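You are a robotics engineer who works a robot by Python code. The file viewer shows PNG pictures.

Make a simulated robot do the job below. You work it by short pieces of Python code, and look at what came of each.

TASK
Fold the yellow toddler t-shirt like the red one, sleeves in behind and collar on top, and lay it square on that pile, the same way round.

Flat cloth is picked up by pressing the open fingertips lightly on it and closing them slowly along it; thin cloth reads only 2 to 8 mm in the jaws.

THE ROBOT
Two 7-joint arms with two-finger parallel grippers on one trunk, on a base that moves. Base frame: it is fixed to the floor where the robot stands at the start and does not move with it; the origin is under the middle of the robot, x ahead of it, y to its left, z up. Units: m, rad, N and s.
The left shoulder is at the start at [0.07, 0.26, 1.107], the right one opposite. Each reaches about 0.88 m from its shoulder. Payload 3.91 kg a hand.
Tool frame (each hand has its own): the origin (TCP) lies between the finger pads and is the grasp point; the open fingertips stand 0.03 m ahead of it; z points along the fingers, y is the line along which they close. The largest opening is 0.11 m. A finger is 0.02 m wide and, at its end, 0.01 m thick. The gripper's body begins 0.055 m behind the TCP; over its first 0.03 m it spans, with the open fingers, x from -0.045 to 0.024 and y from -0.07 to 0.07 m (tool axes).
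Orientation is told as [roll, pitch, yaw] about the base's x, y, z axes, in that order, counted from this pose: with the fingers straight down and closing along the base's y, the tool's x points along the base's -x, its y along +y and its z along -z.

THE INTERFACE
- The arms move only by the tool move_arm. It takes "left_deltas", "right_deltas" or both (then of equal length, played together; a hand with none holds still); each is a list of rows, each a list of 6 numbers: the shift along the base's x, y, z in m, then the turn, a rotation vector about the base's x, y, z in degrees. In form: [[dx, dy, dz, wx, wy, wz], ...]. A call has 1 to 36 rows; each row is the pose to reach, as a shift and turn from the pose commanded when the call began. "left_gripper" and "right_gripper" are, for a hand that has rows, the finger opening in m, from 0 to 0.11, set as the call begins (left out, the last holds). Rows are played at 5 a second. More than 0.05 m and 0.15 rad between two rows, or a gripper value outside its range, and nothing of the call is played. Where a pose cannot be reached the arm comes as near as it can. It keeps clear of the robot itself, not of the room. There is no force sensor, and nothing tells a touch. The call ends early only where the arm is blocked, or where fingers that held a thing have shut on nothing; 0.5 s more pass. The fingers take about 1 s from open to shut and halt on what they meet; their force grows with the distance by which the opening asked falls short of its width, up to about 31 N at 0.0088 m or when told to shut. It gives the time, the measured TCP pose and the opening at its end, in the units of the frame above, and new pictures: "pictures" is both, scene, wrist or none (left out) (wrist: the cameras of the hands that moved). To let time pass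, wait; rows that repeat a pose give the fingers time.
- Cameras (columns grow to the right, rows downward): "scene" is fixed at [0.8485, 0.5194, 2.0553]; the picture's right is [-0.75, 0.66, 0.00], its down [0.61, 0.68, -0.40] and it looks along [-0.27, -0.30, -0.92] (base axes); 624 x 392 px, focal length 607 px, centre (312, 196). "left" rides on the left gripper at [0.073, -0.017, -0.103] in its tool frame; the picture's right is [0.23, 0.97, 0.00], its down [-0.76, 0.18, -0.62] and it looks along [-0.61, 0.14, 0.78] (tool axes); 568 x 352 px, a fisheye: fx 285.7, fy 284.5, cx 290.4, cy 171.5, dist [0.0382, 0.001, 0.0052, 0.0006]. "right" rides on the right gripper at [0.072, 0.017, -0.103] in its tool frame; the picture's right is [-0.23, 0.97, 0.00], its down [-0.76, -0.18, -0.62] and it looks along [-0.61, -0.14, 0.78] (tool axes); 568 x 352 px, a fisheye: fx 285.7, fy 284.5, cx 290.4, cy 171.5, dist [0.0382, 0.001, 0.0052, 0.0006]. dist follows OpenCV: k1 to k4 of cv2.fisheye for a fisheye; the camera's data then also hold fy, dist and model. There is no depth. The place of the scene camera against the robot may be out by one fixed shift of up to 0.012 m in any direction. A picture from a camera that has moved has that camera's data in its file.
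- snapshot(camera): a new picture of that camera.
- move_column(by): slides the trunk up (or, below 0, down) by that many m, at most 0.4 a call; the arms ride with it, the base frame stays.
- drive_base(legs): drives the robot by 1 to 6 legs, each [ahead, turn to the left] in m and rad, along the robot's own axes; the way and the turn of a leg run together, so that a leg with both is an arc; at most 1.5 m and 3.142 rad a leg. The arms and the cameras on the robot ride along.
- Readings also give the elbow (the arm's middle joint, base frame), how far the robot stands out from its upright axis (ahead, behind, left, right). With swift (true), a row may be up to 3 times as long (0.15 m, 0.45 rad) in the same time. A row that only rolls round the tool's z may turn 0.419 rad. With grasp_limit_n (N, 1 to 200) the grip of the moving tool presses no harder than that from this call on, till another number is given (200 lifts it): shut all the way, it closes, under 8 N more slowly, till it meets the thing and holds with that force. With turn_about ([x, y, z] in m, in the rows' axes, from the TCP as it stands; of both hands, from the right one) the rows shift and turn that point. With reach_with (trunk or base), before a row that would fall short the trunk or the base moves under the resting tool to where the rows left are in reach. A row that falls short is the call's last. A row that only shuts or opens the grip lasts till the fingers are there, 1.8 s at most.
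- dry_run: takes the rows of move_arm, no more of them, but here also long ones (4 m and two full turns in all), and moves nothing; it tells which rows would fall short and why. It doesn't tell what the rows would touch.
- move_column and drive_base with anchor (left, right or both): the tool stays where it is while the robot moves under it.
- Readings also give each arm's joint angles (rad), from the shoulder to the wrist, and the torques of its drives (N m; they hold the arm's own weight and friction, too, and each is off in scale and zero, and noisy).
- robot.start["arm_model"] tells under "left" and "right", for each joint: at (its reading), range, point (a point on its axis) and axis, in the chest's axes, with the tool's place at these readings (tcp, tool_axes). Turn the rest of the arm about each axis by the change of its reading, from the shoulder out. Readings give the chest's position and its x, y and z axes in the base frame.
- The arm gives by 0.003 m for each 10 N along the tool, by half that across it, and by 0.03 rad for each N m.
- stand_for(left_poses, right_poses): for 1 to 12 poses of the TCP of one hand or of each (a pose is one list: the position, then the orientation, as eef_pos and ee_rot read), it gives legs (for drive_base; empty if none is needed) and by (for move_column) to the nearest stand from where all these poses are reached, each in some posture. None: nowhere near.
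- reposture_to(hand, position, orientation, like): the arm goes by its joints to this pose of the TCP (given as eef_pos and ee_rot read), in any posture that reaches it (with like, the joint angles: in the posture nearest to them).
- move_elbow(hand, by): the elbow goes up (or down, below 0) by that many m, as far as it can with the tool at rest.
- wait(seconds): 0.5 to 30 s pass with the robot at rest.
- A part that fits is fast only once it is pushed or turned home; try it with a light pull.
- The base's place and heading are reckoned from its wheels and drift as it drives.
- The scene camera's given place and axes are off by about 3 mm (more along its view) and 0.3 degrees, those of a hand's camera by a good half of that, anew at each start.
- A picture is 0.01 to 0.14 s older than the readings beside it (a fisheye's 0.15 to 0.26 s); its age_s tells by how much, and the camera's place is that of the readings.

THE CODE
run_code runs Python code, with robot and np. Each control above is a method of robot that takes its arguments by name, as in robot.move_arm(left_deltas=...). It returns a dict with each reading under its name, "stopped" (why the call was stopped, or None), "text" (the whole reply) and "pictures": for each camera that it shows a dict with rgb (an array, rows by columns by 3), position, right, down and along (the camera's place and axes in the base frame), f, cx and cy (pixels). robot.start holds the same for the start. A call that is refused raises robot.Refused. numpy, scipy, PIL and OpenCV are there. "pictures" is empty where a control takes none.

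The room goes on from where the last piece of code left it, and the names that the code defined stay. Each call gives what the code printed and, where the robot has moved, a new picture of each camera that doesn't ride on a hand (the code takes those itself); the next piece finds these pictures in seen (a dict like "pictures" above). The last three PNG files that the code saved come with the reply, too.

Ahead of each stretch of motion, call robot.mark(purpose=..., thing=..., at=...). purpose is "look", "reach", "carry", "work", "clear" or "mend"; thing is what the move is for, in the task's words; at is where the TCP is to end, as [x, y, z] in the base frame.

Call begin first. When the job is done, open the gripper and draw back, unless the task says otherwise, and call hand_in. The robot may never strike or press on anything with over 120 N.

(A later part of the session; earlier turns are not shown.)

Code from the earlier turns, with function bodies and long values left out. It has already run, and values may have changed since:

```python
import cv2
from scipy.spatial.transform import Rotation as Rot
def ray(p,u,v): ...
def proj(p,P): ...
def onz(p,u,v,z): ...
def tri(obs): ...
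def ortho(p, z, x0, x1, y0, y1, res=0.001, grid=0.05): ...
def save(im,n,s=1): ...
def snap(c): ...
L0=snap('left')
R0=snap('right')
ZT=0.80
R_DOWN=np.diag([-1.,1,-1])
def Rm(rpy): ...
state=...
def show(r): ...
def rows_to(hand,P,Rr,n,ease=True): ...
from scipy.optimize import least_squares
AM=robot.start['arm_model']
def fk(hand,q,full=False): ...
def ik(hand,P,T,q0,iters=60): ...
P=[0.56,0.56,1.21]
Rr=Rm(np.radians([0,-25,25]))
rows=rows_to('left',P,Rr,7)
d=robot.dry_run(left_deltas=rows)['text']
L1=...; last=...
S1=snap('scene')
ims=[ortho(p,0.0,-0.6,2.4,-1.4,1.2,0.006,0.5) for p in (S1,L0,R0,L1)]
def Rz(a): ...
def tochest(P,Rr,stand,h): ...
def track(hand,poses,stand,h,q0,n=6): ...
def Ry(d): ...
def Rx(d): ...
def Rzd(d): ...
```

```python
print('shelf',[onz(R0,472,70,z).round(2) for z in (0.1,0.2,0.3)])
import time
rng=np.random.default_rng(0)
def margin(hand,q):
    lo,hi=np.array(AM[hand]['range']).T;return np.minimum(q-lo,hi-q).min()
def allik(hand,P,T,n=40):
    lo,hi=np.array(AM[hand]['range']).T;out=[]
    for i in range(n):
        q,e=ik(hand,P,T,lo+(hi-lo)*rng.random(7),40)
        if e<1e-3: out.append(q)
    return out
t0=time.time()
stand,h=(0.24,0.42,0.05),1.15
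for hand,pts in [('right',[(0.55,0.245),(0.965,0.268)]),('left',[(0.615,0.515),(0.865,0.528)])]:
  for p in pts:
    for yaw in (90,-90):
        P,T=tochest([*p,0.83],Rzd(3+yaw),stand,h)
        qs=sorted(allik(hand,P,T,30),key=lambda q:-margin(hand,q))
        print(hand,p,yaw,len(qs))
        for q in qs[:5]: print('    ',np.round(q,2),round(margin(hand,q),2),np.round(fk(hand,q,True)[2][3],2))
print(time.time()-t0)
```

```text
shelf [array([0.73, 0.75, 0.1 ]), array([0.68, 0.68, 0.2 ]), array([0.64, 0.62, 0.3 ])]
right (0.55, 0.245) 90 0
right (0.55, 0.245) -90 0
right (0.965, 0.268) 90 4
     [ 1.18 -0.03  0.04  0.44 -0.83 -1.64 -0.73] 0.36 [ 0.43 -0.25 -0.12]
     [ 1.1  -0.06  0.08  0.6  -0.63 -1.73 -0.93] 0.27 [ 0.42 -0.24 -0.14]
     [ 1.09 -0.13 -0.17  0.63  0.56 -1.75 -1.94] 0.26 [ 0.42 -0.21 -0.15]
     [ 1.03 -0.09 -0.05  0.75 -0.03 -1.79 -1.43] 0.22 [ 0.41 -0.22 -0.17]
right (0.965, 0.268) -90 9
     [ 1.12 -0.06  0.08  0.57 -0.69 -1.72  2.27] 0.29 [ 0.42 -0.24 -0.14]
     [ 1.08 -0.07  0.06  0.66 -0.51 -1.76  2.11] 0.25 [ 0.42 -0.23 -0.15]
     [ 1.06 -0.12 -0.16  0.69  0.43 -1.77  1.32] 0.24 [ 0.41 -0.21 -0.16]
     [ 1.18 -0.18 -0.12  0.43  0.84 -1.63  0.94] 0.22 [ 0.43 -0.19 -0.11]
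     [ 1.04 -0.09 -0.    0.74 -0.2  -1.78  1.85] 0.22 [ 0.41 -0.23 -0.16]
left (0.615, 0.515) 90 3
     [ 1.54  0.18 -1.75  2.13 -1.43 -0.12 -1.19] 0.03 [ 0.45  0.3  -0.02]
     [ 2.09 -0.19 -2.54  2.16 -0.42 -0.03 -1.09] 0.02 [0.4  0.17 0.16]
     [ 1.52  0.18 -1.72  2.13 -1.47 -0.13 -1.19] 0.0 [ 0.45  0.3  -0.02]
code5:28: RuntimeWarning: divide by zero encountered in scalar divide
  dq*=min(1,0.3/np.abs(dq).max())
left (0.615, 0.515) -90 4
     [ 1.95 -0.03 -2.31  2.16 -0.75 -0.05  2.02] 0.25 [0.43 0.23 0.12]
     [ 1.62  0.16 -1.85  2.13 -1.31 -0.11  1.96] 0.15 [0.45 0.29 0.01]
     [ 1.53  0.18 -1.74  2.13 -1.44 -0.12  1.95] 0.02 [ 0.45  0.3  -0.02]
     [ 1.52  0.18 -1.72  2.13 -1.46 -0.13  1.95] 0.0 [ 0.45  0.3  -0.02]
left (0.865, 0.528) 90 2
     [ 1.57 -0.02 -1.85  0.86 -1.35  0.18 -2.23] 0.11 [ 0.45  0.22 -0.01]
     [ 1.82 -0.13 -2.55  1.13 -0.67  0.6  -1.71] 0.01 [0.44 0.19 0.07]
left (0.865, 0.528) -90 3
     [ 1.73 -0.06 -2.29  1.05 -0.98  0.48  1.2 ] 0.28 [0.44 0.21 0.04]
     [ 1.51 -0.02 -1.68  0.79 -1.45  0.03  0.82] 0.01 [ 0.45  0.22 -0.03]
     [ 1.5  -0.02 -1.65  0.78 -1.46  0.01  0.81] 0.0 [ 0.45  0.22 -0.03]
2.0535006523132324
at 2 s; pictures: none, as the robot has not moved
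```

```python
def _rod(a,th):
    K=np.array([[0,-a[2],a[1]],[a[2],0,-a[0]],[-a[1],a[0],0]])
    return np.eye(3)+np.sin(th)[:,None,None]*K+(1-np.cos(th))[:,None,None]*(K@K)
def fkb(hand,Q):
    m=AM[hand];N=len(Q);R=np.tile(np.eye(3),(N,1,1));t=np.zeros((N,3));pts=[];axs=[]
    for i in range(7):
        a=np.array(m['axis'][i]);a=a/np.linalg.norm(a);p=np.array(m['point'][i])
        pts.append(R@p+t);axs.append(R@a)
        Ri=_rod(a,Q[:,i]-m['at'][i])
        t=t+np.einsum('nij,nj->ni',R,p-Ri@p);R=R@Ri
    return R@np.array(m['tcp'])+t,R@np.array(m['tool_axes']).T,np.stack(pts,1),np.stack(axs,1)
def ikb(hand,P,T,Q=None,n=150,iters=40,center=0.0):
    lo,hi=np.array(AM[hand]['range']).T
    if Q is None: Q=lo+(hi-lo)*rng.random((n,7))
    for it in range(iters):
        p,t,pts,axs=fkb(hand,Q)
        e=np.concatenate([P-p,0.25*Rot.from_matrix(T@t.transpose(0,2,1)).as_rotvec()],1)
        J=np.concatenate([np.cross(axs,p[:,None]-pts),0.25*axs],2).transpose(0,2,1)
        act=np.ones(Q.shape)
        for _ in range(2):
            Ja=J*act[:,None,:]
            dq=np.einsum('nji,nj->ni',Ja,np.linalg.solve(Ja@Ja.transpose(0,2,1)+2e-4*np.eye(6),e[...,None])[...,0])
            act*=~(((Q<=lo+1e-6)&(dq<0))|((Q>=hi-1e-6)&(dq>0)))
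        dq*=np.minimum(1,0.4/(np.abs(dq).max(1,keepdims=True)+1e-9))
        Q=np.clip(Q+dq,lo,hi)
    err=np.linalg.norm(e,axis=1)
    return Q,err
def sols(hand,P,Rr,stand,h,n=150):
    Pc,T=tochest(P,Rr,stand,h);Q,err=ikb(hand,Pc,T,n=n);Q=Q[err<1e-3]
    lo,hi=np.array(AM[hand]['range']).T
    mg=np.minimum(Q-lo,hi-Q).min(1) if len(Q) else np.zeros(0)
    o=np.argsort(-mg);return Q[o],mg[o]
t0=time.time()
for stand,h in [((0.22,0.42,0.05),1.2),((0.26,0.42,0.05),1.25),((0.30,0.42,0.05),1.3)]:
  print('==',stand,h)
  for hand,pts,yaw in [('right',[(0.55,0.245),(0.79,0.258),(0.965,0.268),(0.725,0.255)],90),('left',[(0.615,0.515),(0.69,0.52),(0.865,0.528),(0.79,0.524)],-90)]:
    for p,t in zip(pts,[0,30,0,-35]):
        Q,mg=sols(hand,[*p,0.83],Rzd(3)@Ry(t)@Rzd(yaw),stand,h)
        s=''
        for fam,sel in [('A',Q[:,2]<-1.0),('B',abs(Q[:,2])<=1.0),('C',Q[:,2]>1.0)]:
            if sel.any(): s+=f' {fam}{np.round(Q[sel][0],1)} {mg[sel][0]:.2f}'
        print(hand,p,s)
print(time.time()-t0)
```

```text
== (0.22, 0.42, 0.05) 1.2
right (0.55, 0.245)  A[ 1.8  0.2 -2.4  2.4 -0.8 -0.4  1.9] 0.12
right (0.79, 0.258) 
right (0.965, 0.268) 
right (0.725, 0.255)  A[ 1.6  0.4 -2.2  2.1 -1.1 -0.9  1.7] 0.37 B[ 0.2  0.3 -0.5  2.1  0.2 -1.6 -1.2] 0.37
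left (0.615, 0.515)  A[ 1.7  0.1 -2.1  2.  -1.  -0.1  1.8] 0.43
left (0.69, 0.52)  A[ 1.6 -0.  -2.2  1.2 -1.1  0.7  1.2] 0.33
left (0.865, 0.528)  A[ 1.5 -0.1 -2.2  0.6 -1.1  0.4  0.9] 0.25 B[ 1.  -0.2 -0.   0.5 -1.2 -1.6 -0.2] 0.22
left (0.79, 0.524)  A[ 1.6  0.1 -2.1  1.7 -1.  -0.7  1.6] 0.42 B[ 0.5  0.1 -0.8  1.8  0.1 -1.6 -0.9] 0.41
== (0.26, 0.42, 0.05) 1.25
right (0.55, 0.245)  A[ 1.5  0.2 -2.4  2.4 -0.9 -0.6  2. ] 0.13
right (0.79, 0.258)  A[ 1.5  0.  -2.3  0.9 -1.3  0.8  0.8] 0.21 C[ 1.5 -0.3  2.4  0.9  1.3  0.8  2.6] 0.14
right (0.965, 0.268)  B[ 1.  -0.  -0.1  0.4 -0.7 -1.4 -0.8] 0.38
right (0.725, 0.255)  A[ 0.3  0.5 -1.   2.1  0.7 -1.5 -1.2] 0.38 B[ 0.1  0.2 -0.2  2.1 -1.  -1.5 -0.3] 0.40
left (0.615, 0.515)  A[ 1.5  0.1 -2.1  2.  -1.1 -0.3  1.9] 0.38
left (0.69, 0.52)  A[ 1.5  0.  -2.2  1.3 -1.1  0.6  1.3] 0.35
left (0.865, 0.528)  A[ 1.5 -0.  -2.1  0.9 -1.1  0.2  1. ] 0.36 B[ 0.7 -0.2 -0.3  1.1  0.  -1.8 -1.3] 0.19
left (0.79, 0.524)  A[ 0.5  0.2 -1.1  1.7  1.  -1.5 -1.4] 0.50 B[ 0.5  0.2 -0.7  1.7 -0.9 -1.5  0.1] 0.50
== (0.3, 0.42, 0.05) 1.3
right (0.55, 0.245)  A[ 1.3  0.2 -2.4  2.3 -1.  -0.8  2. ] 0.19 B[-0.1  0.5 -0.9  2.3  0.6 -1.9 -1.2] 0.07
right (0.79, 0.258)  A[ 1.4  0.1 -2.3  1.  -1.2  0.6  0.9] 0.29 C[ 1.5 -0.3  2.5  1.1  1.   0.7  2.4] 0.07
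right (0.965, 0.268)  A[ 1.3 -0.1 -2.2  0.4 -1.   0.5  0.6] 0.33 B[ 1.   0.  -0.3  0.5 -1.  -1.3 -0.5] 0.43 C[ 1.3 -0.2  2.2  0.3  1.1  0.5  2.8] 0.21
right (0.725, 0.255)  A[ 0.7  0.6 -1.4  2.1 -1.  -1.4  0.9] 0.44 B[-0.1  0.  -0.5  2.1  1.1 -1.2 -2.2] 0.39
left (0.615, 0.515)  A[ 1.3  0.1 -2.2  2.  -1.1 -0.5  1.9] 0.36 B[-0.   0.1 -0.7  2.   0.1 -2.  -1. ] 0.01
left (0.69, 0.52)  A[ 1.4  0.1 -2.1  1.4 -1.1  0.4  1.3] 0.39
left (0.865, 0.528)  A[ 1.4  0.  -2.1  1.  -1.   0.1  1.1] 0.41 B[ 0.5 -0.2 -0.4  1.2  0.4 -1.8 -1.5] 0.23
left (0.79, 0.524)  A[ 0.6  0.3 -1.1  1.8 -0.9 -1.4  0.4] 0.61 B[ 0.2 -0.  -0.9  1.7  1.2 -1.2 -1.9] 0.27
1.0590407848358154
at 2 s; pictures: none, as the robot has not moved
```

```python
def famA(Q,mg):
    sel=(Q[:,2]<-1.4)&(Q[:,1]<1.2)
    return (np.round(Q[sel][0],2),round(mg[sel][0],2)) if sel.any() else None
stand,h=(0.29,0.41,0.052),1.29
for hand,pts,yaw in [('right',[(0.66,0.27,1.08),(0.55,0.245,0.9),(0.55,0.245,0.83),(0.67,0.25,0.95),(0.79,0.258,0.84),(0.965,0.268,0.83),(0.965,0.268,0.92),(0.725,0.255,0.84)],-90),
                     ('left',[(0.67,0.55,1.08),(0.615,0.515,0.9),(0.615,0.515,0.83),(0.65,0.52,0.89),(0.69,0.52,0.84),(0.865,0.528,0.83),(0.865,0.528,0.92),(0.79,0.524,0.84)],-90)]:
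    for p,t in zip(pts,[0,0,0,15,30,0,0,-35]):
        Q,mg=sols(hand,p,Rzd(3)@Ry(t)@Rzd(yaw),stand,h,300)
        print(hand,p,famA(Q,mg))
# right hand, relative to the present chest
Pr=np.array([0.365,-0.16,1.107-0.21])
rows=rows_to('right',Pr,Rzd(-90),14)
print(robot.dry_run(right_deltas=rows)['text'])
```

```text
right (0.66, 0.27, 1.08) (array([ 2.36,  0.14, -2.46,  2.42, -0.55,  0.1 , -1.19]), np.float64(0.1))
right (0.55, 0.245, 0.9) None
right (0.55, 0.245, 0.83) (array([ 1.36,  0.19, -2.37,  2.33, -1.03, -0.71, -1.12]), np.float64(0.18))
right (0.67, 0.25, 0.95) (array([ 1.72,  0.4 , -2.13,  2.11, -1.05,  0.13, -1.51]), np.float64(0.41))
right (0.79, 0.258, 0.84) (array([ 1.44,  0.09, -2.32,  1.04, -1.14,  0.69, -2.19]), np.float64(0.25))
right (0.965, 0.268, 0.83) (array([ 1.32, -0.11, -2.43,  0.35, -0.94,  0.63, -2.36]), np.float64(0.13))
right (0.965, 0.268, 0.92) (array([ 1.55,  0.05, -2.19,  0.75, -1.1 ,  0.43, -2.34]), np.float64(0.37))
right (0.725, 0.255, 0.84) (array([ 0.47,  0.59, -1.49,  2.11,  0.97, -1.46,  2.1 ]), np.float64(0.41))
left (0.67, 0.55, 1.08) (array([ 1.94,  0.3 , -1.83,  2.28, -1.23,  0.18,  1.97]), np.float64(0.23))
left (0.615, 0.515, 0.9) (array([ 1.55,  0.08, -2.11,  2.19, -1.13, -0.32,  2.05]), np.float64(0.32))
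left (0.615, 0.515, 0.83) (array([ 1.41,  0.07, -2.21,  2.03, -1.04, -0.42,  1.89]), np.float64(0.36))
left (0.65, 0.52, 0.89) (array([ 1.56,  0.15, -2.12,  1.91, -1.01,  0.07,  1.71]), np.float64(0.44))
left (0.69, 0.52, 0.84) (array([ 1.43,  0.07, -2.19,  1.41, -1.04,  0.47,  1.35]), np.float64(0.38))
left (0.865, 0.528, 0.83) (array([ 1.42,  0.01, -2.13,  1.04, -1.01,  0.13,  1.11]), np.float64(0.41))
left (0.865, 0.528, 0.92) (array([ 1.63,  0.05, -2.16,  1.27, -1.02,  0.22,  1.26]), np.float64(0.41))
left (0.79, 0.524, 0.84) (array([ 1.36,  0.12, -2.14,  1.77, -1.06, -0.93,  1.64]), np.float64(0.41))
every row is in reach
at 2 s; pictures: scene
```

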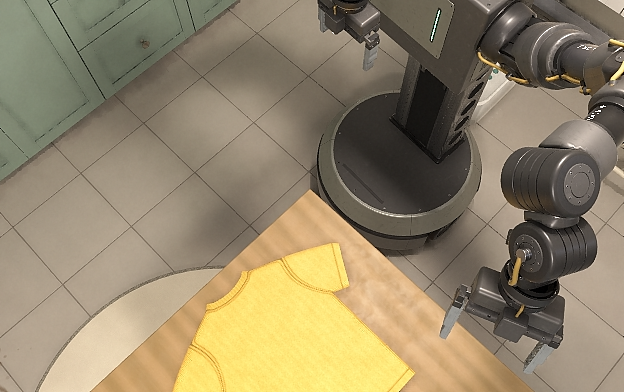

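```python
def sync(r):
    global last
    last=r
    for hd in ('left','right'):
        state[hd]=[np.array(r[hd+'_eef_pos']),Rm(r[hd+'_ee_rot'])]
robot.mark(purpose='reach',thing='yellow t-shirt',at=[0.65,0.27,1.08])
r=robot.move_column(by=0.18,anchor='both');print(r['text']);sync(r)
Pr=np.array([0.385,-0.15,1.07])
rows=rows_to('right',Pr,Rzd(-90),13)
d=robot.dry_run(right_deltas=rows)['text'];print(d)
Q,mg=sols('left',[0.40,0.14,1.08],Rzd(-90),(0,0,0),r['chest position'][2],400);print(famA(Q,mg))
```

```text
clock: 5.3
left_eef_pos: [0.5603, 0.5602, 1.209]
left_ee_rot: [0.002, -0.436, 0.435]
left_opening: 0.1099
left_joint angles: [-0.543, 2.271, 0.386, 1.628, -0.986, 0.206, 2.583]
left_joint torques: [14.58, 11.81, 6.58, -3.21, 0.37, -0.12, -0.12]
left_elbow: [0.225, 0.542, 1.489]
right_eef_pos: [0.3158, 0.0097, 1.1223]
right_ee_rot: [0.002, 0.003, 0.003]
right_opening: 0.1099
right_joint angles: [2.182, -0.087, -1.789, 2.213, -0.981, 0.33, -2.384]
right_joint torques: [14.36, 4.88, 5.83, -2.38, -0.05, 0.05, 0.04]
right_elbow: [0.38, -0.197, 1.497]
trunk travel left (down, up): [-0.797, 0.143]
robot x, y, heading: [-0.0046, 0.003, -0.003]
stands out: [0.61, 0.28, 0.63, 0.32]
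chest position: [0.0002, 0.0003, 1.2879]
chest axes: [[1.0, 0.0, -0.0001], [0.0, 1.0, -0.0003], [0.0001, 0.0003, 1.0]]
every row is in reach
(array([ 1.97,  0.36, -1.88,  2.27, -1.21,  0.19,  1.88]), np.float64(0.25))
at 5 s; pictures: scene
```

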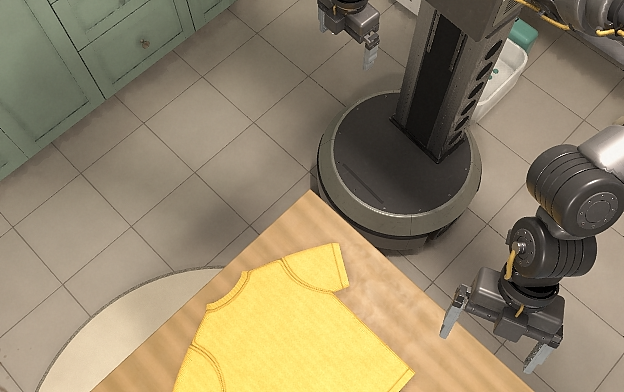

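```python
robot.mark(purpose='reach',thing='yellow t-shirt',at=list(Pr))
r=robot.move_arm(right_deltas=rows,right_gripper=0.04);print(r['stopped']);sync(r)
robot.mark(purpose='reach',thing='yellow t-shirt',at=[0.40,0.14,1.08])
try:
    r=robot.reposture_to(hand='left',position=[0.40,0.14,1.08],orientation=[0,0,-np.pi/2],like=[1.97,0.36,-1.88,2.27,-1.21,0.19,1.88]);sync(r)
except robot.Refused as e: print('refused',e)
show(last)
```

```text
Traceback (most recent call last):
  File "code13", line 3, in <module>
    r=robot.move_arm(right_deltas=rows,right_gripper=0.04);print(r['stopped']);sync(r)
Refused: row 7 steps farther than a row can; nothing moved
at 5 s; pictures: scene
```

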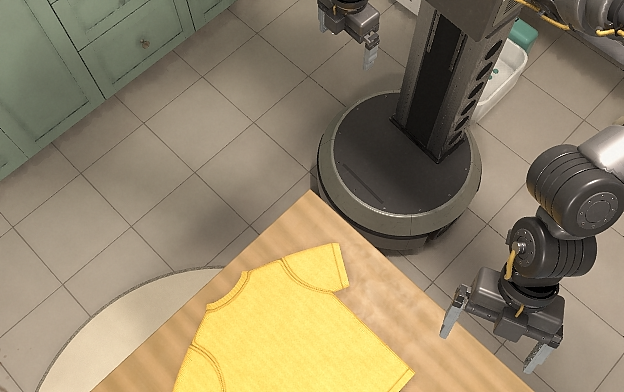

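```python
rows=rows_to('right',Pr,Rzd(-90),14)
robot.mark(purpose='reach',thing='yellow t-shirt',at=list(Pr))
r=robot.move_arm(right_deltas=rows,right_gripper=0.04);print(r['stopped']);sync(r)
robot.mark(purpose='reach',thing='yellow t-shirt',at=[0.40,0.14,1.08])
try:
    r=robot.reposture_to(hand='left',position=[0.40,0.14,1.08],orientation=[0,0,-np.pi/2],like=[1.97,0.36,-1.88,2.27,-1.21,0.19,1.88]);sync(r)
except robot.Refused as e: print('refused',e)
show(last)
```

```text
None
clock 13.9
stopped None
left_eef_pos [0.4004, 0.1403, 1.0795]
left_ee_rot [0.003, 0.0, -1.566]
left_opening 0.1099
left_joint angles [2.005, 0.347, -1.929, 2.269, -1.159, 0.183, 1.892]
left_elbow [0.406, 0.362, 1.432]
right_eef_pos [0.3853, -0.1507, 1.0705]
right_ee_rot [-0.002, 0.0, -1.566]
right_opening 0.0403
right_joint angles [2.066, 0.337, -2.046, 2.332, -1.04, 0.147, -1.225]
right_elbow [0.399, -0.359, 1.449]
robot x, y, heading [-0.0046, 0.003, -0.003]
chest position [0.0003, 0.0, 1.2872]
stands out [0.48, 0.28, 0.44, 0.44]
at 14 s; pictures: scene
```

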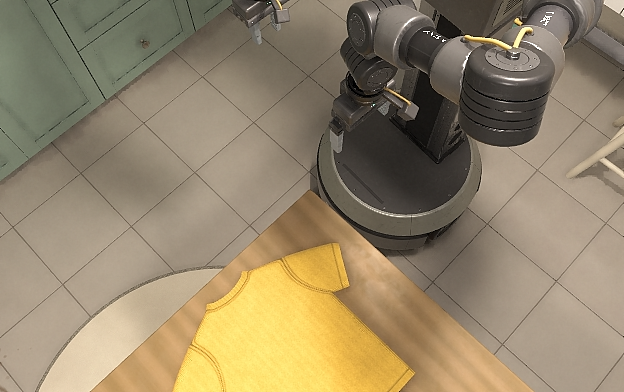

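```python
def sim_legs(p,legs,n=20):
    x,y,th=p;path=[]
    for a,t in legs:
        for i in range(n):
            x+=a/n*np.cos(th+t/n/2);y+=a/n*np.sin(th+t/n/2);th+=t/n;path.append((x,y,th))
    return np.array(path)
p0=last['robot x, y, heading'];goal=(0.27,0.41,0.052)
def mk(v): return [[0.07,v[0]],[v[1],0],[0.09,goal[2]-p0[2]-v[0]]]
sol=least_squares(lambda v:sim_legs(p0,mk(v))[-1,:2]-goal[:2],[1,0.35])
legs=[[float(a),float(b)] for a,b in mk(sol.x)];path=sim_legs(p0,legs);print(legs,path[-1])
for post in [(0.50,0.15),(0.462,0.69)]: print(np.linalg.norm(path[:,:2]-post,axis=1).min())
robot.mark(purpose='reach',thing='yellow t-shirt',at=[0.66,0.28,1.07])
r=robot.drive_base(legs=legs);sync(r);show(r)
L2=snap('left');R2=snap('right');S2=snap('scene')
save(L2['rgb'],'a.png',2);save(R2['rgb'],'b.png',2)
save(np.hstack([ortho(L2,ZT,0.4,1.25,0.0,0.8,0.0012,0.1),ortho(R2,ZT,0.4,1.25,0.0,0.8,0.0012,0.1)]),'c.png')
```

```text
[[0.07, 1.1444324295021766], [0.35544015120734823, 0.0], [0.09, -1.0894324295021767]] [0.27  0.41  0.052]
0.3471310991337752
0.33950552284174623
clock 22.4
stopped None
left_eef_pos [0.6776, 0.5542, 1.0809]
left_ee_rot [0.0, 0.0, -1.543]
left_opening 0.1099
left_joint angles [2.005, 0.288, -1.915, 2.239, -1.164, 0.204, 1.913]
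left_elbow [0.683, 0.754, 1.434]
right_eef_pos [0.6717, 0.2635, 1.0719]
right_ee_rot [-0.004, -0.002, -1.543]
right_opening 0.0403
right_joint angles [2.061, 0.393, -2.063, 2.354, -1.04, 0.126, -1.253]
right_elbow [0.689, 0.034, 1.444]
robot x, y, heading [0.2845, 0.4037, 0.032]
chest position [0.2822, 0.4218, 1.289]
stands out [0.48, 0.28, 0.44, 0.43]
at 22 s; pictures: scene, a.png, b.png, c.png
```

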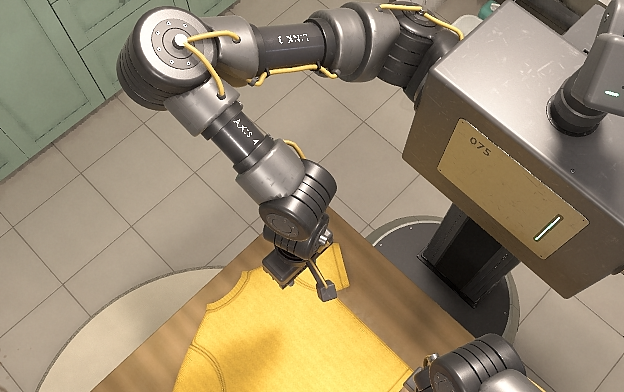

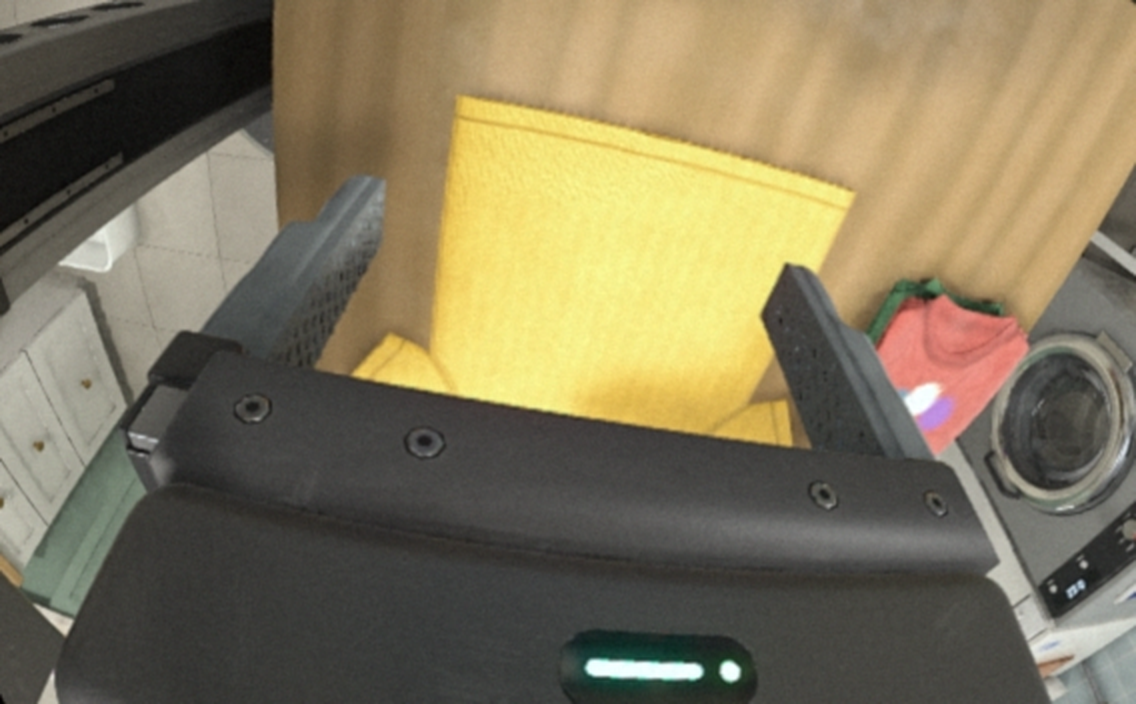

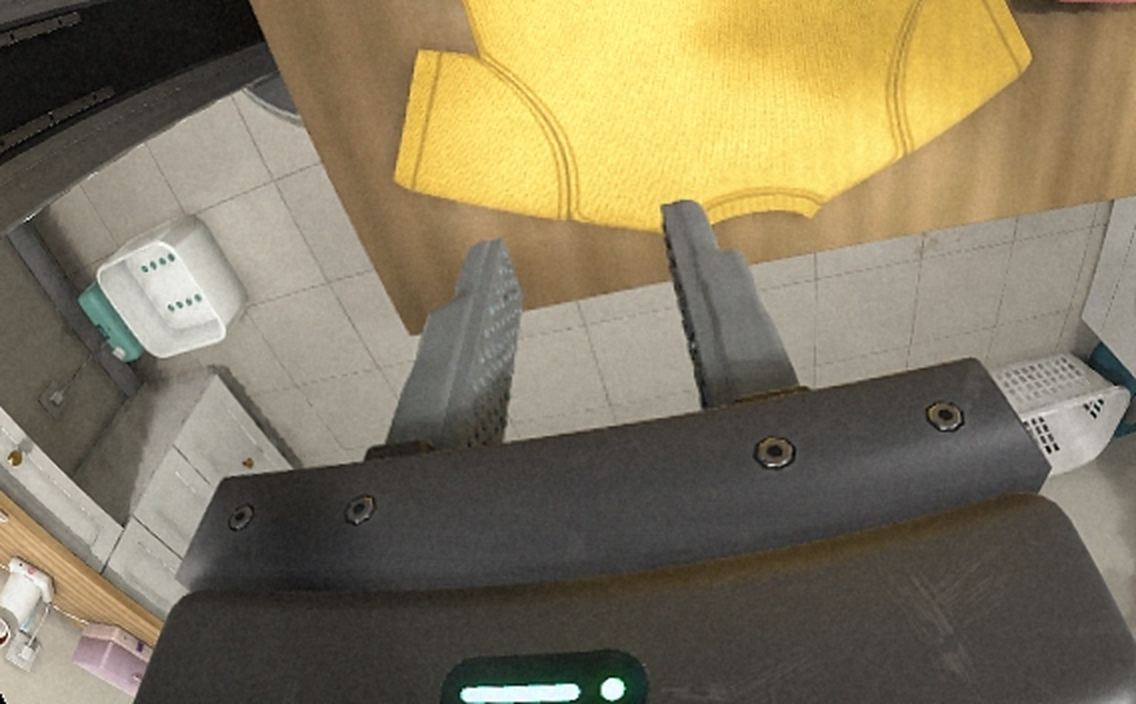

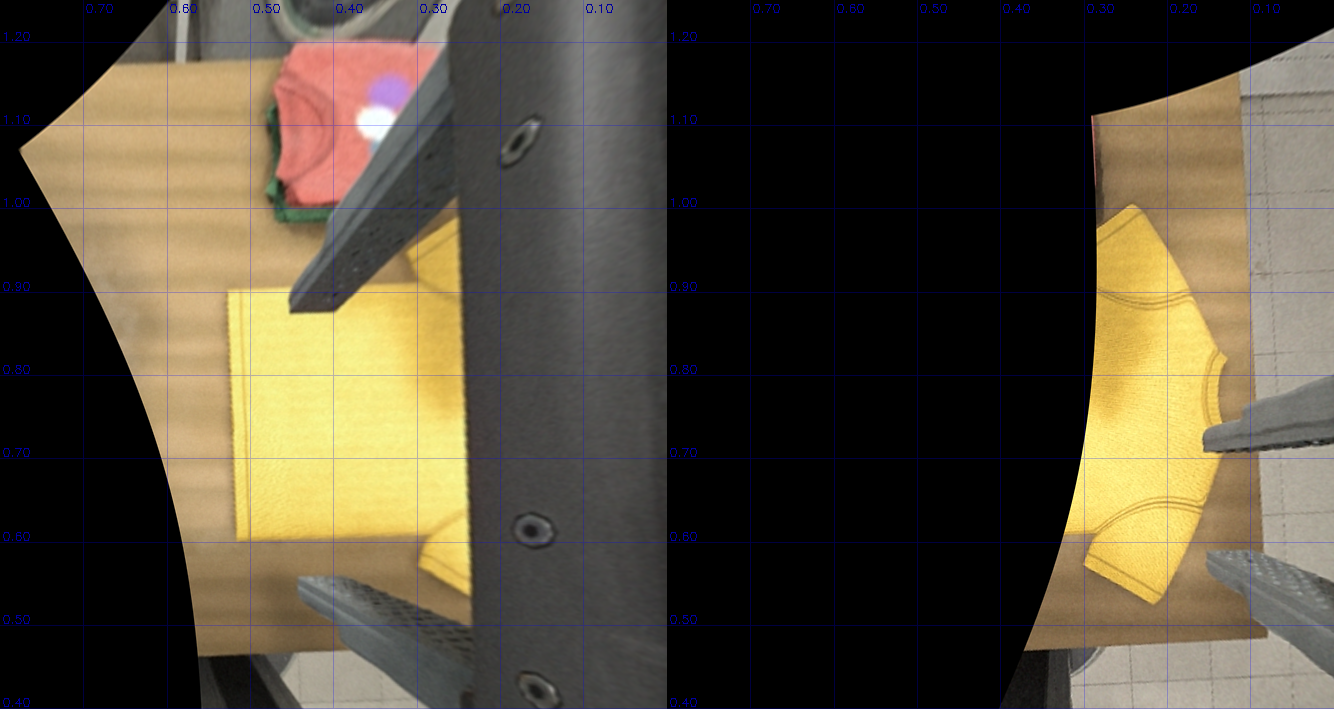

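```python
def crop(p,u,v,w=20,s=10):
    im=cv2.getRectSubPix(p['rgb'],(2*w+1,2*w+1),(u,v))
    im=cv2.resize(im,None,fx=s,fy=s,interpolation=cv2.INTER_CUBIC)
    c=int((w+0.5)*s);cv2.drawMarker(im,(c,c),(255,0,0),cv2.MARKER_CROSS,14,1);return im
def yel(rgb):
    f=rgb.astype(np.float32);return (f[...,0]+f[...,1])/2-f[...,2]
def corner(p,u,v,w=5):
    g=cv2.GaussianBlur(p['rgb'][...,1].astype(np.float32)+p['rgb'][...,0]-p['rgb'][...,2],(0,0),0.7)
    c=cv2.cornerSubPix(g,np.float32([[[u,v]]]),(w,w),(-1,-1),(3,50,0.001));return c[0,0]
pts={'L':(L2,[(228.5,47.5),(427.5,96),(195,166.5),(215,176)]),'R':(R2,[(209.5,24.5),(239,26.5),(197,90),(515.5,30)])}
row=[];C={}
for k,(p,l) in pts.items():
    C[k]=[corner(p,*x) for x in l];row.append(np.hstack([crop(p,*c,w=14) for c in C[k]]))
    for c in C[k]: print(k,c,onz(p,*c,ZT).round(4))
save(np.vstack(row),'a.png')
print(tri([(L2,*C['L'][2]),(R2,*C['R'][0])]))
print(tri([(L2,*C['L'][3]),(R2,*C['R'][1])]))
save(np.hstack([ortho(L2,0.835,0.93,1.2,0.25,0.55,0.0005,0.05),ortho(L1,0.835,0.93,1.2,0.25,0.55,0.0005,0.05)]),'b.png')
save(L2['rgb'][120:240,410:540],'c.png',7)
```

```text
L [228.62767   47.578976] [0.6021 0.516  0.8   ]
L [427.27884   96.469734] [0.9026 0.5265 0.8   ]
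L [194.10008 166.50015] [0.571  0.2976 0.8   ]
L [214.23943 176.5063 ] [0.609  0.2841 0.8   ]
R [209.03761   24.828499] [0.5729 0.3006 0.8   ]
R [239.57066  29.72073] [0.6098 0.2837 0.8   ]
R [196.52332  89.2274 ] [0.5254 0.2175 0.8   ]
R [515.54987   28.649364] [1.0058 0.2423 0.8   ]
(array([0.57286568, 0.30083996, 0.80339753]), [array([ 0.6, -0. ]), array([-0.7,  0.3])])
(array([0.60926761, 0.28360714, 0.79934906]), [array([ 0.2, -0. ]), array([-0.3,  0.1])])
at 22 s; pictures: a.png, b.png, c.png
```

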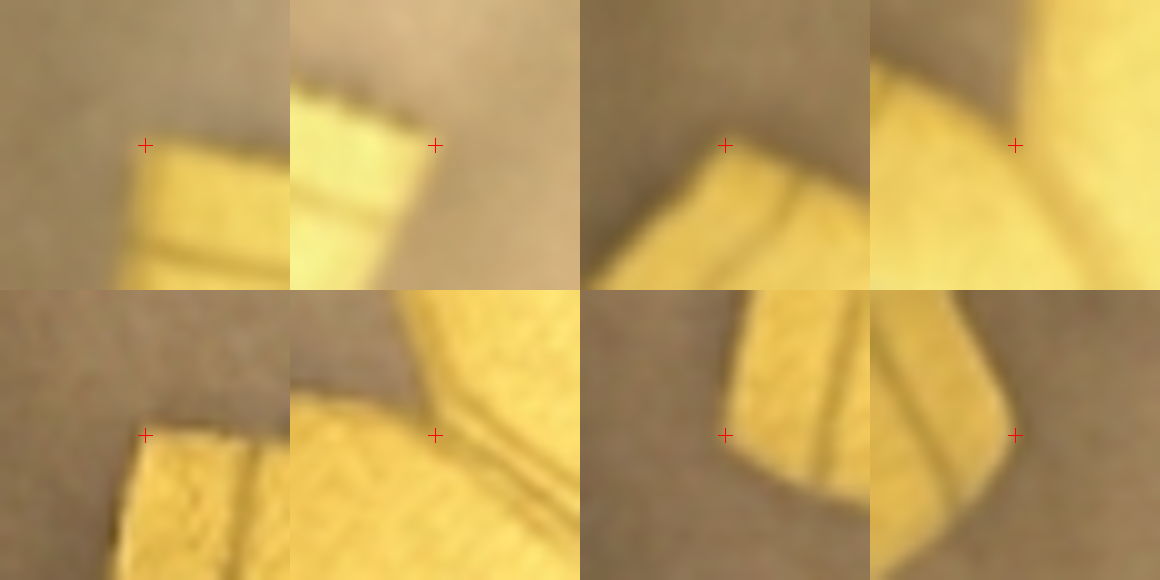

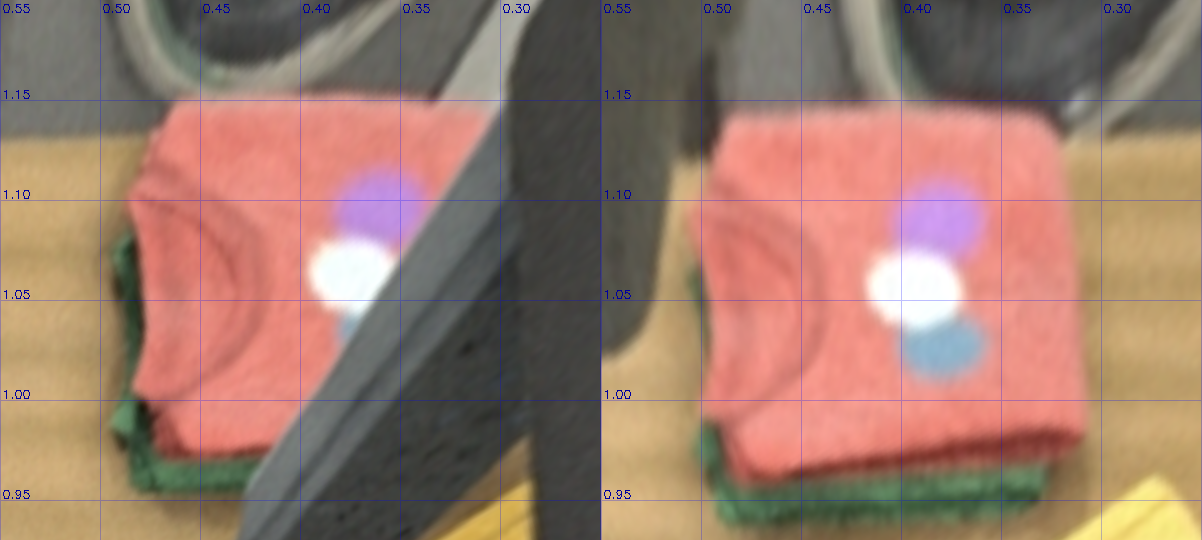

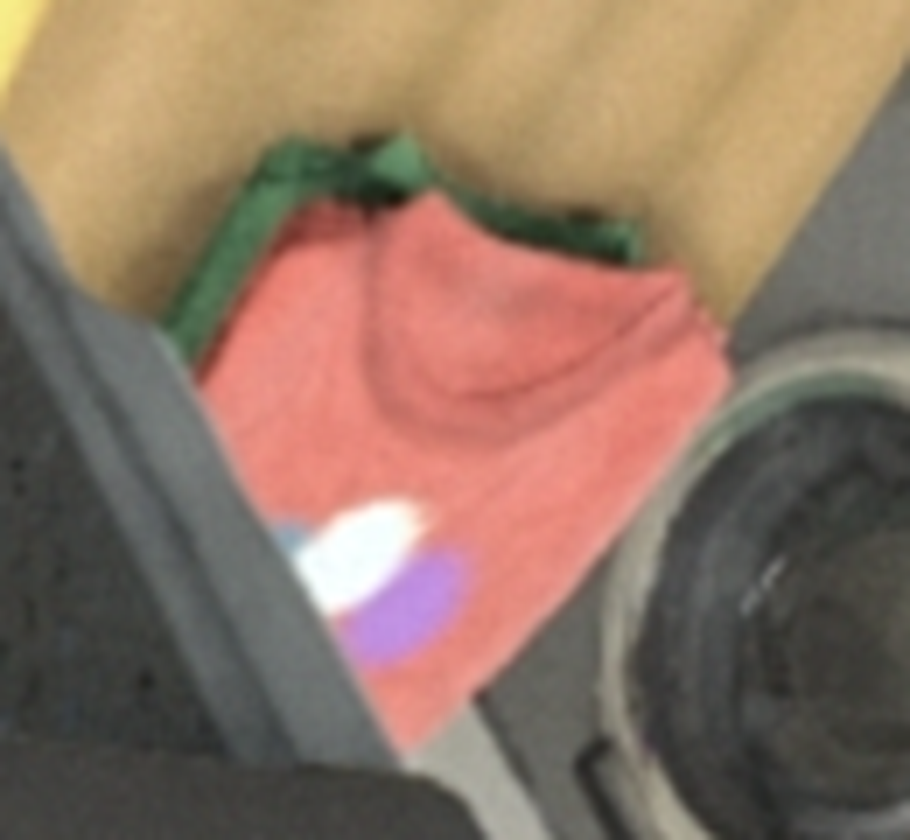

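```python
from scipy.interpolate import CubicSpline
from scipy.spatial.transform import Slerp
H0=np.array([0.7523,0.5213]);TH=2.3
eU=np.array([np.cos(np.radians(TH)),np.sin(np.radians(TH))]);eV=np.array([eU[1],-eU[0]])
def W(u,v,z): return np.array([*(H0+u*eU+v*eV),z])
def UV(P): d=np.array(P)[:2]-H0;return np.array([d@eU,d@eV])
def RT(t): return Rzd(TH)@Ry(t)@Rzd(-90)
def tipTCP(tip,Rr): return np.array(tip)+Rr@np.array([0,0,0.03])
def path_poses(hand,wps,n,ease=0.6,ts=None):
    Ps=np.array([state[hand][0]]+[w[0] for w in wps]);Rs=Rot.from_matrix([state[hand][1]]+[w[1] for w in wps])
    if ts is None:
        d=np.linalg.norm(np.diff(Ps,axis=0),axis=1)+0.25*(Rs[1:]*Rs[:-1].inv()).magnitude()+1e-5
        ts=np.r_[0,np.cumsum(d)]/d.sum()
    s=np.arange(1,n+1)/n;s=(1-ease)*s+ease*(3*s*s-2*s**3);s=np.clip(s,0,1)
    return list(zip(CubicSpline(ts,Ps,bc_type='natural')(s),Slerp(ts,Rs)(s).as_matrix()))
def to_rows(hand,poses):
    p0,R0_=state[hand]
    return [[float(x) for x in (*(P-p0),*Rot.from_matrix(Rr@R0_.T).as_rotvec(degrees=True))] for P,Rr in poses]
def brief(r):
    print('t',r['clock'],'stopped',r['stopped'],'chest z',r['chest position'][2])
    for hd in ('left','right'):
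        print(' ',hd,r[hd+'_eef_pos'],'err mm',np.round((np.array(r[hd+'_eef_pos'])-state[hd][0])*1000,1),'rot err',np.round(Rot.from_matrix(Rm(r[hd+'_ee_rot'])@state[hd][1].T).as_rotvec(degrees=True),1),'open',r[hd+'_opening'])
        print('     q',r[hd+'_joint angles'],'tq',r[hd+'_joint torques'])
def play(left=None,right=None,check=True,dry=False,**kw):
    global last
    a={}
    if left is not None: a['left_deltas']=to_rows('left',left)
    if right is not None: a['right_deltas']=to_rows('right',right)
    if check or dry:
        d=robot.dry_run(**a)['text']
        if dry or 'every row' not in d: print('DRY:',d);return None
    r=robot.move_arm(**a,**kw);last=r
    if r['stopped'] is None:
        if left is not None: state['left']=[np.array(left[-1][0]),left[-1][1]]
        if right is not None: state['right']=[np.array(right[-1][0]),right[-1][1]]
        brief(r)
    else:
        print(r['text']);sync(r)
    return r
R0t=RT(0)
pl=path_poses('left',[(W(-0.105,0.005,0.93),R0t),(W(-0.124,0.02,0.848),R0t)],9)
pr=path_poses('right',[(W(-0.155,0.272,0.92),R0t),(W(-0.199,0.275,0.848),R0t)],9)
robot.mark(purpose='reach',thing='near sleeve and hem corner of the yellow t-shirt',at=list(pr[-1][0]))
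r=play(pl,pr,left_gripper=0.04)
if r:
    L3=snap('left');R3=snap('right');save(L3['rgb'],'a.png',2);save(R3['rgb'],'b.png',2)
```

```text
t 25.4 stopped None chest z 1.2894
  left [0.6295, 0.4948, 0.8476] err mm [ 0.3 -1.5 -0.4] rot err [-0.4 -0.  -0.1] open 0.0405
     q [1.457, 0.035, -2.159, 1.983, -1.068, -0.328, 1.904] tq [16.69, -2.28, 6.09, 2.37, -0.05, 0.25, -0.14]
  right [0.5641, 0.2376, 0.8467] err mm [-0.4 -0.9 -1.3] rot err [-0.1 -0.2  0.2] open 0.0403
     q [1.351, 0.332, -2.227, 2.328, -1.129, -0.648, -1.237] tq [15.0, 0.88, 4.38, 3.77, -0.01, -0.03, 0.07]
at 25 s; pictures: scene, a.png, b.png
```

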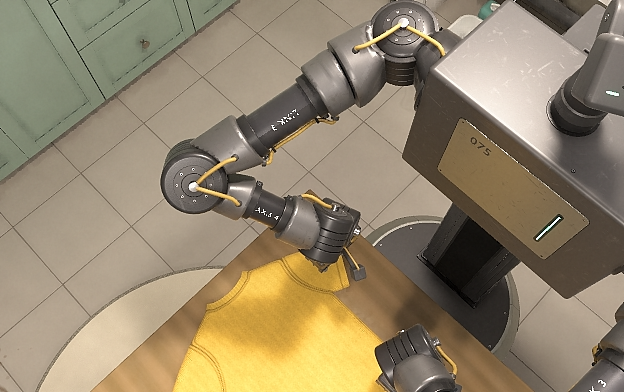

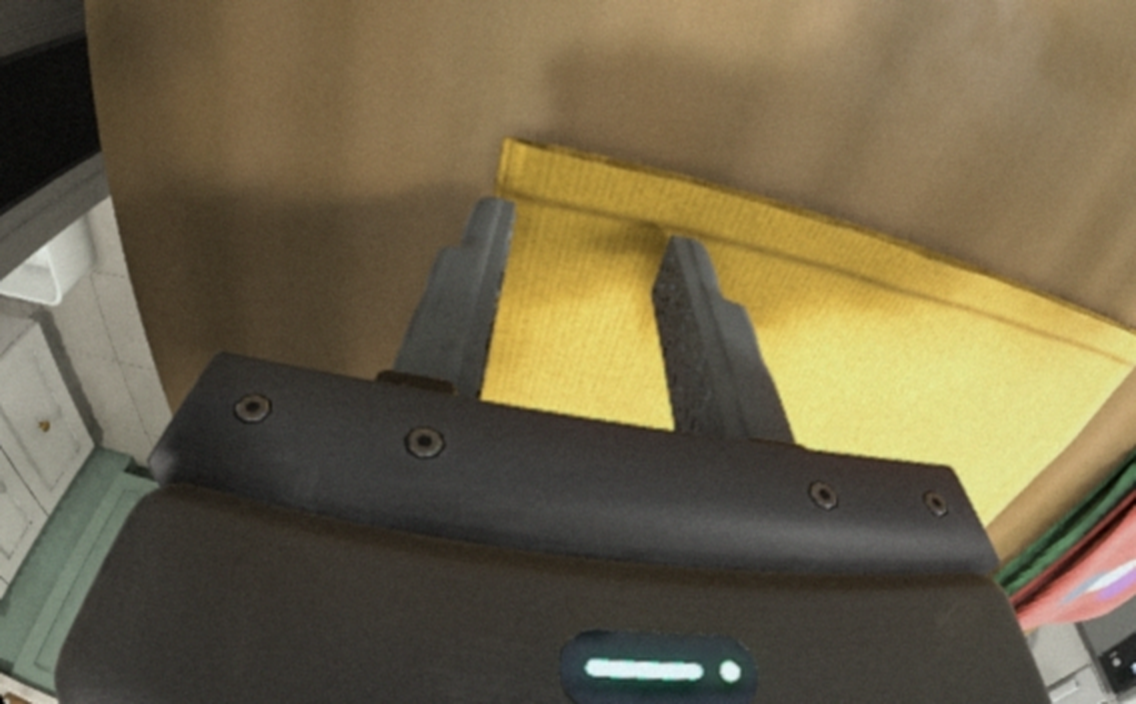

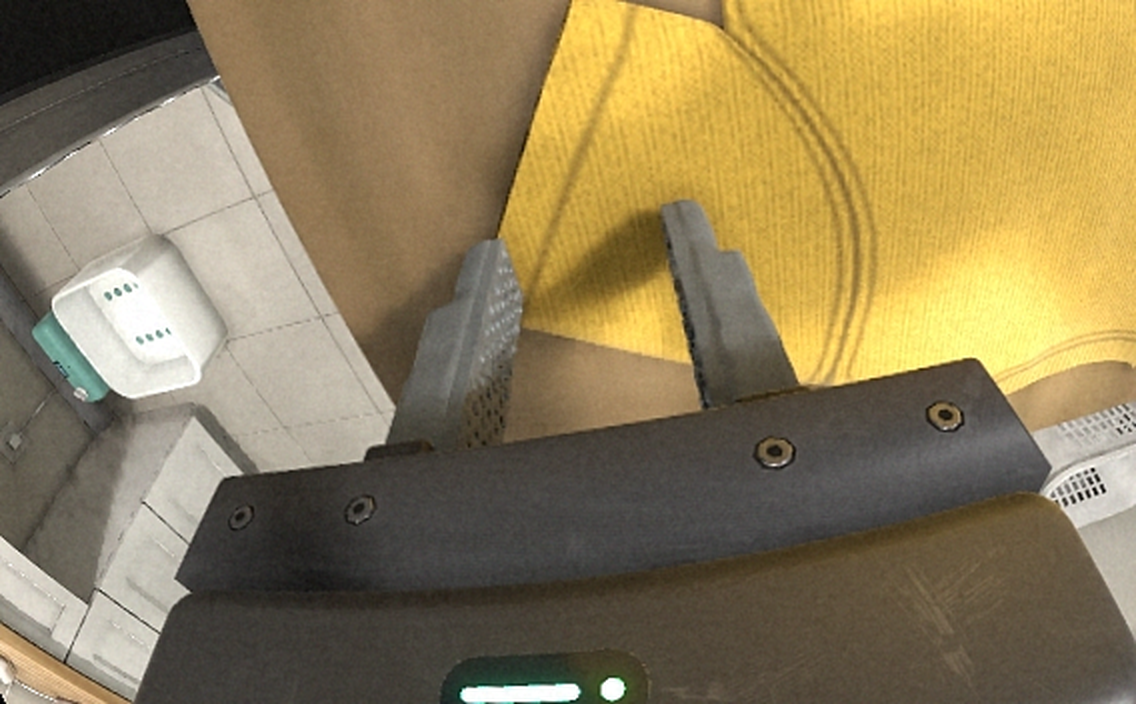

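```python
def zscan(pa,pb,box,zs,maskfn=None):
    best=[]
    for z in zs:
        a=ortho(pa,z,*box,0.0005,0).astype(np.float32);b=ortho(pb,z,*box,0.0005,0).astype(np.float32)
        f=lambda im:(lambda g:cv2.GaussianBlur(g,(0,0),2.5)-cv2.GaussianBlur(g,(0,0),10))(np.log(im[...,1]+10)+np.log(im[...,0]+10))
        a=f(a);b=f(b);m=12
        res=cv2.matchTemplate(a,b[m:-m,m:-m],cv2.TM_CCOEFF_NORMED)
        _,mx,_,loc=cv2.minMaxLoc(res);best.append((round(z,4),round(mx,3),(np.array(loc)-m)*0.5,round(float(res[m,m]),3)))
    for b in best: print(b)
zscan(R2,R3,(0.545,0.69,0.25,0.298),np.arange(0.794,0.812,0.002))
print()
zscan(L2,L3,(0.58,0.80,0.499,0.55),np.arange(0.794,0.812,0.002))
c=corner(L3,253,69.5);print(tri([(L2,*C['L'][0]),(L3,*c)]))
save(L3['rgb'][50:150,230:480],'a.png',5)
save(np.hstack([ortho(R2,0.802,0.50,0.72,0.12,0.32,0.0004,0.02),ortho(R3,0.802,0.50,0.72,0.12,0.32,0.0004,0.02)]),'b.png')
```

```text
(np.float64(0.794), 0.282, array([1.5, 5.5]), -0.07)
(np.float64(0.796), 0.284, array([1. , 4.5]), -0.03)
(np.float64(0.798), 0.284, array([1., 4.]), 0.02)
(np.float64(0.8), 0.283, array([1. , 3.5]), 0.078)
(np.float64(0.802), 0.283, array([0.5, 2.5]), 0.138)
(np.float64(0.804), 0.284, array([0.5, 2. ]), 0.196)
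(np.float64(0.806), 0.284, array([0.5, 1.5]), 0.243)
(np.float64(0.808), 0.289, array([-0.5,  0.5]), 0.277)
(np.float64(0.81), 0.294, array([-0.5,  0. ]), 0.293)
(np.float64(0.812), 0.303, array([-1., -1.]), 0.296)

(np.float64(0.794), 0.917, array([-3.5,  2. ]), 0.176)
(np.float64(0.796), 0.927, array([-3.5,  1.5]), 0.214)
(np.float64(0.798), 0.933, array([-3.5,  1. ]), 0.251)
(np.float64(0.8), 0.936, array([-3.5,  0.5]), 0.288)
(np.float64(0.802), 0.939, array([-3.,  1.]), 0.326)
(np.float64(0.804), 0.944, array([-3. ,  0.5]), 0.365)
(np.float64(0.806), 0.943, array([-3.,  0.]), 0.402)
(np.float64(0.808), 0.937, array([-2.5,  0. ]), 0.439)
(np.float64(0.81), 0.939, array([-2.5, -0.5]), 0.478)
(np.float64(0.812), 0.937, array([-2.5, -1. ]), 0.521)
(array([0.60421333, 0.52008401, 0.81600607]), [array([-0.3,  0.3]), array([ 0.8, -0.8])])
at 25 s; pictures: a.png, b.png
```

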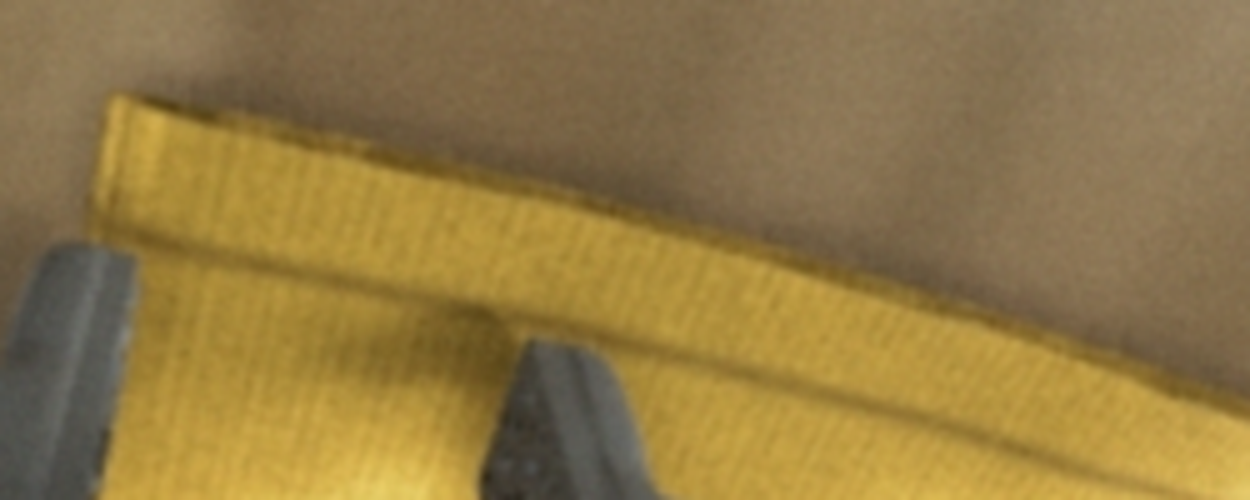

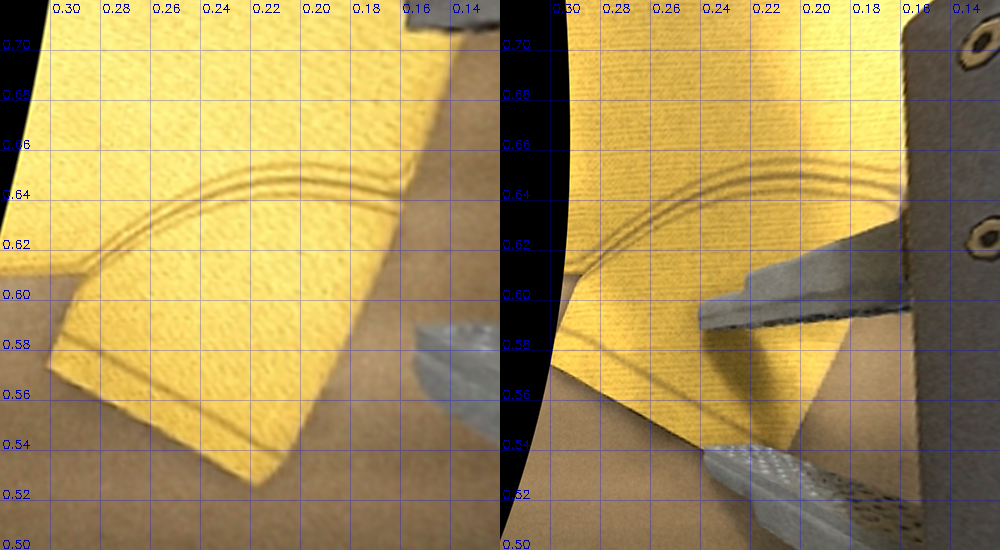

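```python
def edge_x(p,z,x0,x1,y0,y1,ch='yel',sign=1):
    im=ortho(p,z,x0,x1,y0,y1,0.0005,0).astype(np.float32)
    g=(im[...,0]-im[...,2]) if ch=='wood' else (im[...,0]+im[...,1]-1.5*im[...,2])
    prof=cv2.GaussianBlur(g,(0,0),1.5).mean(1);d=-np.gradient(prof)*sign;i=np.argmax(d[3:-3])+3
    return x1-0.0005*i
for z in (0.798,0.802,0.806,0.81):
    print(z,'L table edge',[round(edge_x(p,z,0.44,0.50,0.50,0.54,'wood'),4) for p in (L2,L3)],
      'near',[round(edge_x(p,z,0.585,0.62,0.503,0.512),4) for p in (L2,L3)],
      'far',[round(edge_x(p,z,0.87,0.93,0.45,0.48,sign=-1),4) for p in (L2,L3)],
      'R table edge',[round(edge_x(p,z,0.45,0.51,0.2,0.27,'wood'),4) for p in (R2,R3)])
print(L3['position'],R3['position'])
```

```text
0.798 L table edge [np.float64(0.4635), np.float64(0.4645)] near [np.float64(0.6015), np.float64(0.603)] far [np.float64(0.9065), np.float64(0.915)] R table edge [np.float64(0.476), np.float64(0.477)]
0.802 L table edge [np.float64(0.4655), np.float64(0.4685)] near [np.float64(0.602), np.float64(0.603)] far [np.float64(0.904), np.float64(0.9075)] R table edge [np.float64(0.4785), np.float64(0.4795)]
0.806 L table edge [np.float64(0.4675), np.float64(0.472)] near [np.float64(0.603), np.float64(0.6035)] far [np.float64(0.9015), np.float64(0.8995)] R table edge [np.float64(0.4805), np.float64(0.4825)]
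0.81 L table edge [np.float64(0.4695), np.float64(0.476)] near [np.float64(0.6035), np.float64(0.6035)] far [np.float64(0.899), np.float64(0.892)] R table edge [np.float64(0.483), np.float64(0.485)]
[0.6103 0.5672 0.9506] [0.5784 0.3113 0.9495]
at 25 s; pictures: none, as the robot has not moved
```

```python
pl=path_poses('left',[(W(-0.123,0.02,0.8305),R0t)],4)
pr=path_poses('right',[(W(-0.196,0.273,0.8305),R0t)],4)
robot.mark(purpose='reach',thing='near sleeve and hem corner of the yellow t-shirt',at=list(pr[-1][0]))
r=play(pl,pr)
def wr(n='a.png'):
    global Lc,Rc
    Lc=snap('left');Rc=snap('right')
    save(np.vstack([Lc['rgb'][20:230,130:470],Rc['rgb'][20:230,130:470]]),n,3)
wr()
```

```text
t 26.6 stopped None chest z 1.2898
  left [0.6302, 0.4947, 0.8334] err mm [-0.  -1.7  2.9] rot err [-0.2 -0.3 -0.1] open 0.0405
     q [1.424, 0.035, -2.173, 1.943, -1.058, -0.347, 1.871] tq [14.66, -1.98, 3.42, 1.16, -0.11, 0.12, -0.07]
  right [0.5667, 0.2389, 0.8327] err mm [-0.7 -1.8  2.2] rot err [-0.2 -0.   0.2] open 0.0403
     q [1.319, 0.346, -2.224, 2.274, -1.103, -0.649, -1.307] tq [13.36, 0.72, 3.72, 2.91, 0.3, -0.3, 0.05]
at 27 s; pictures: scene, a.png
```

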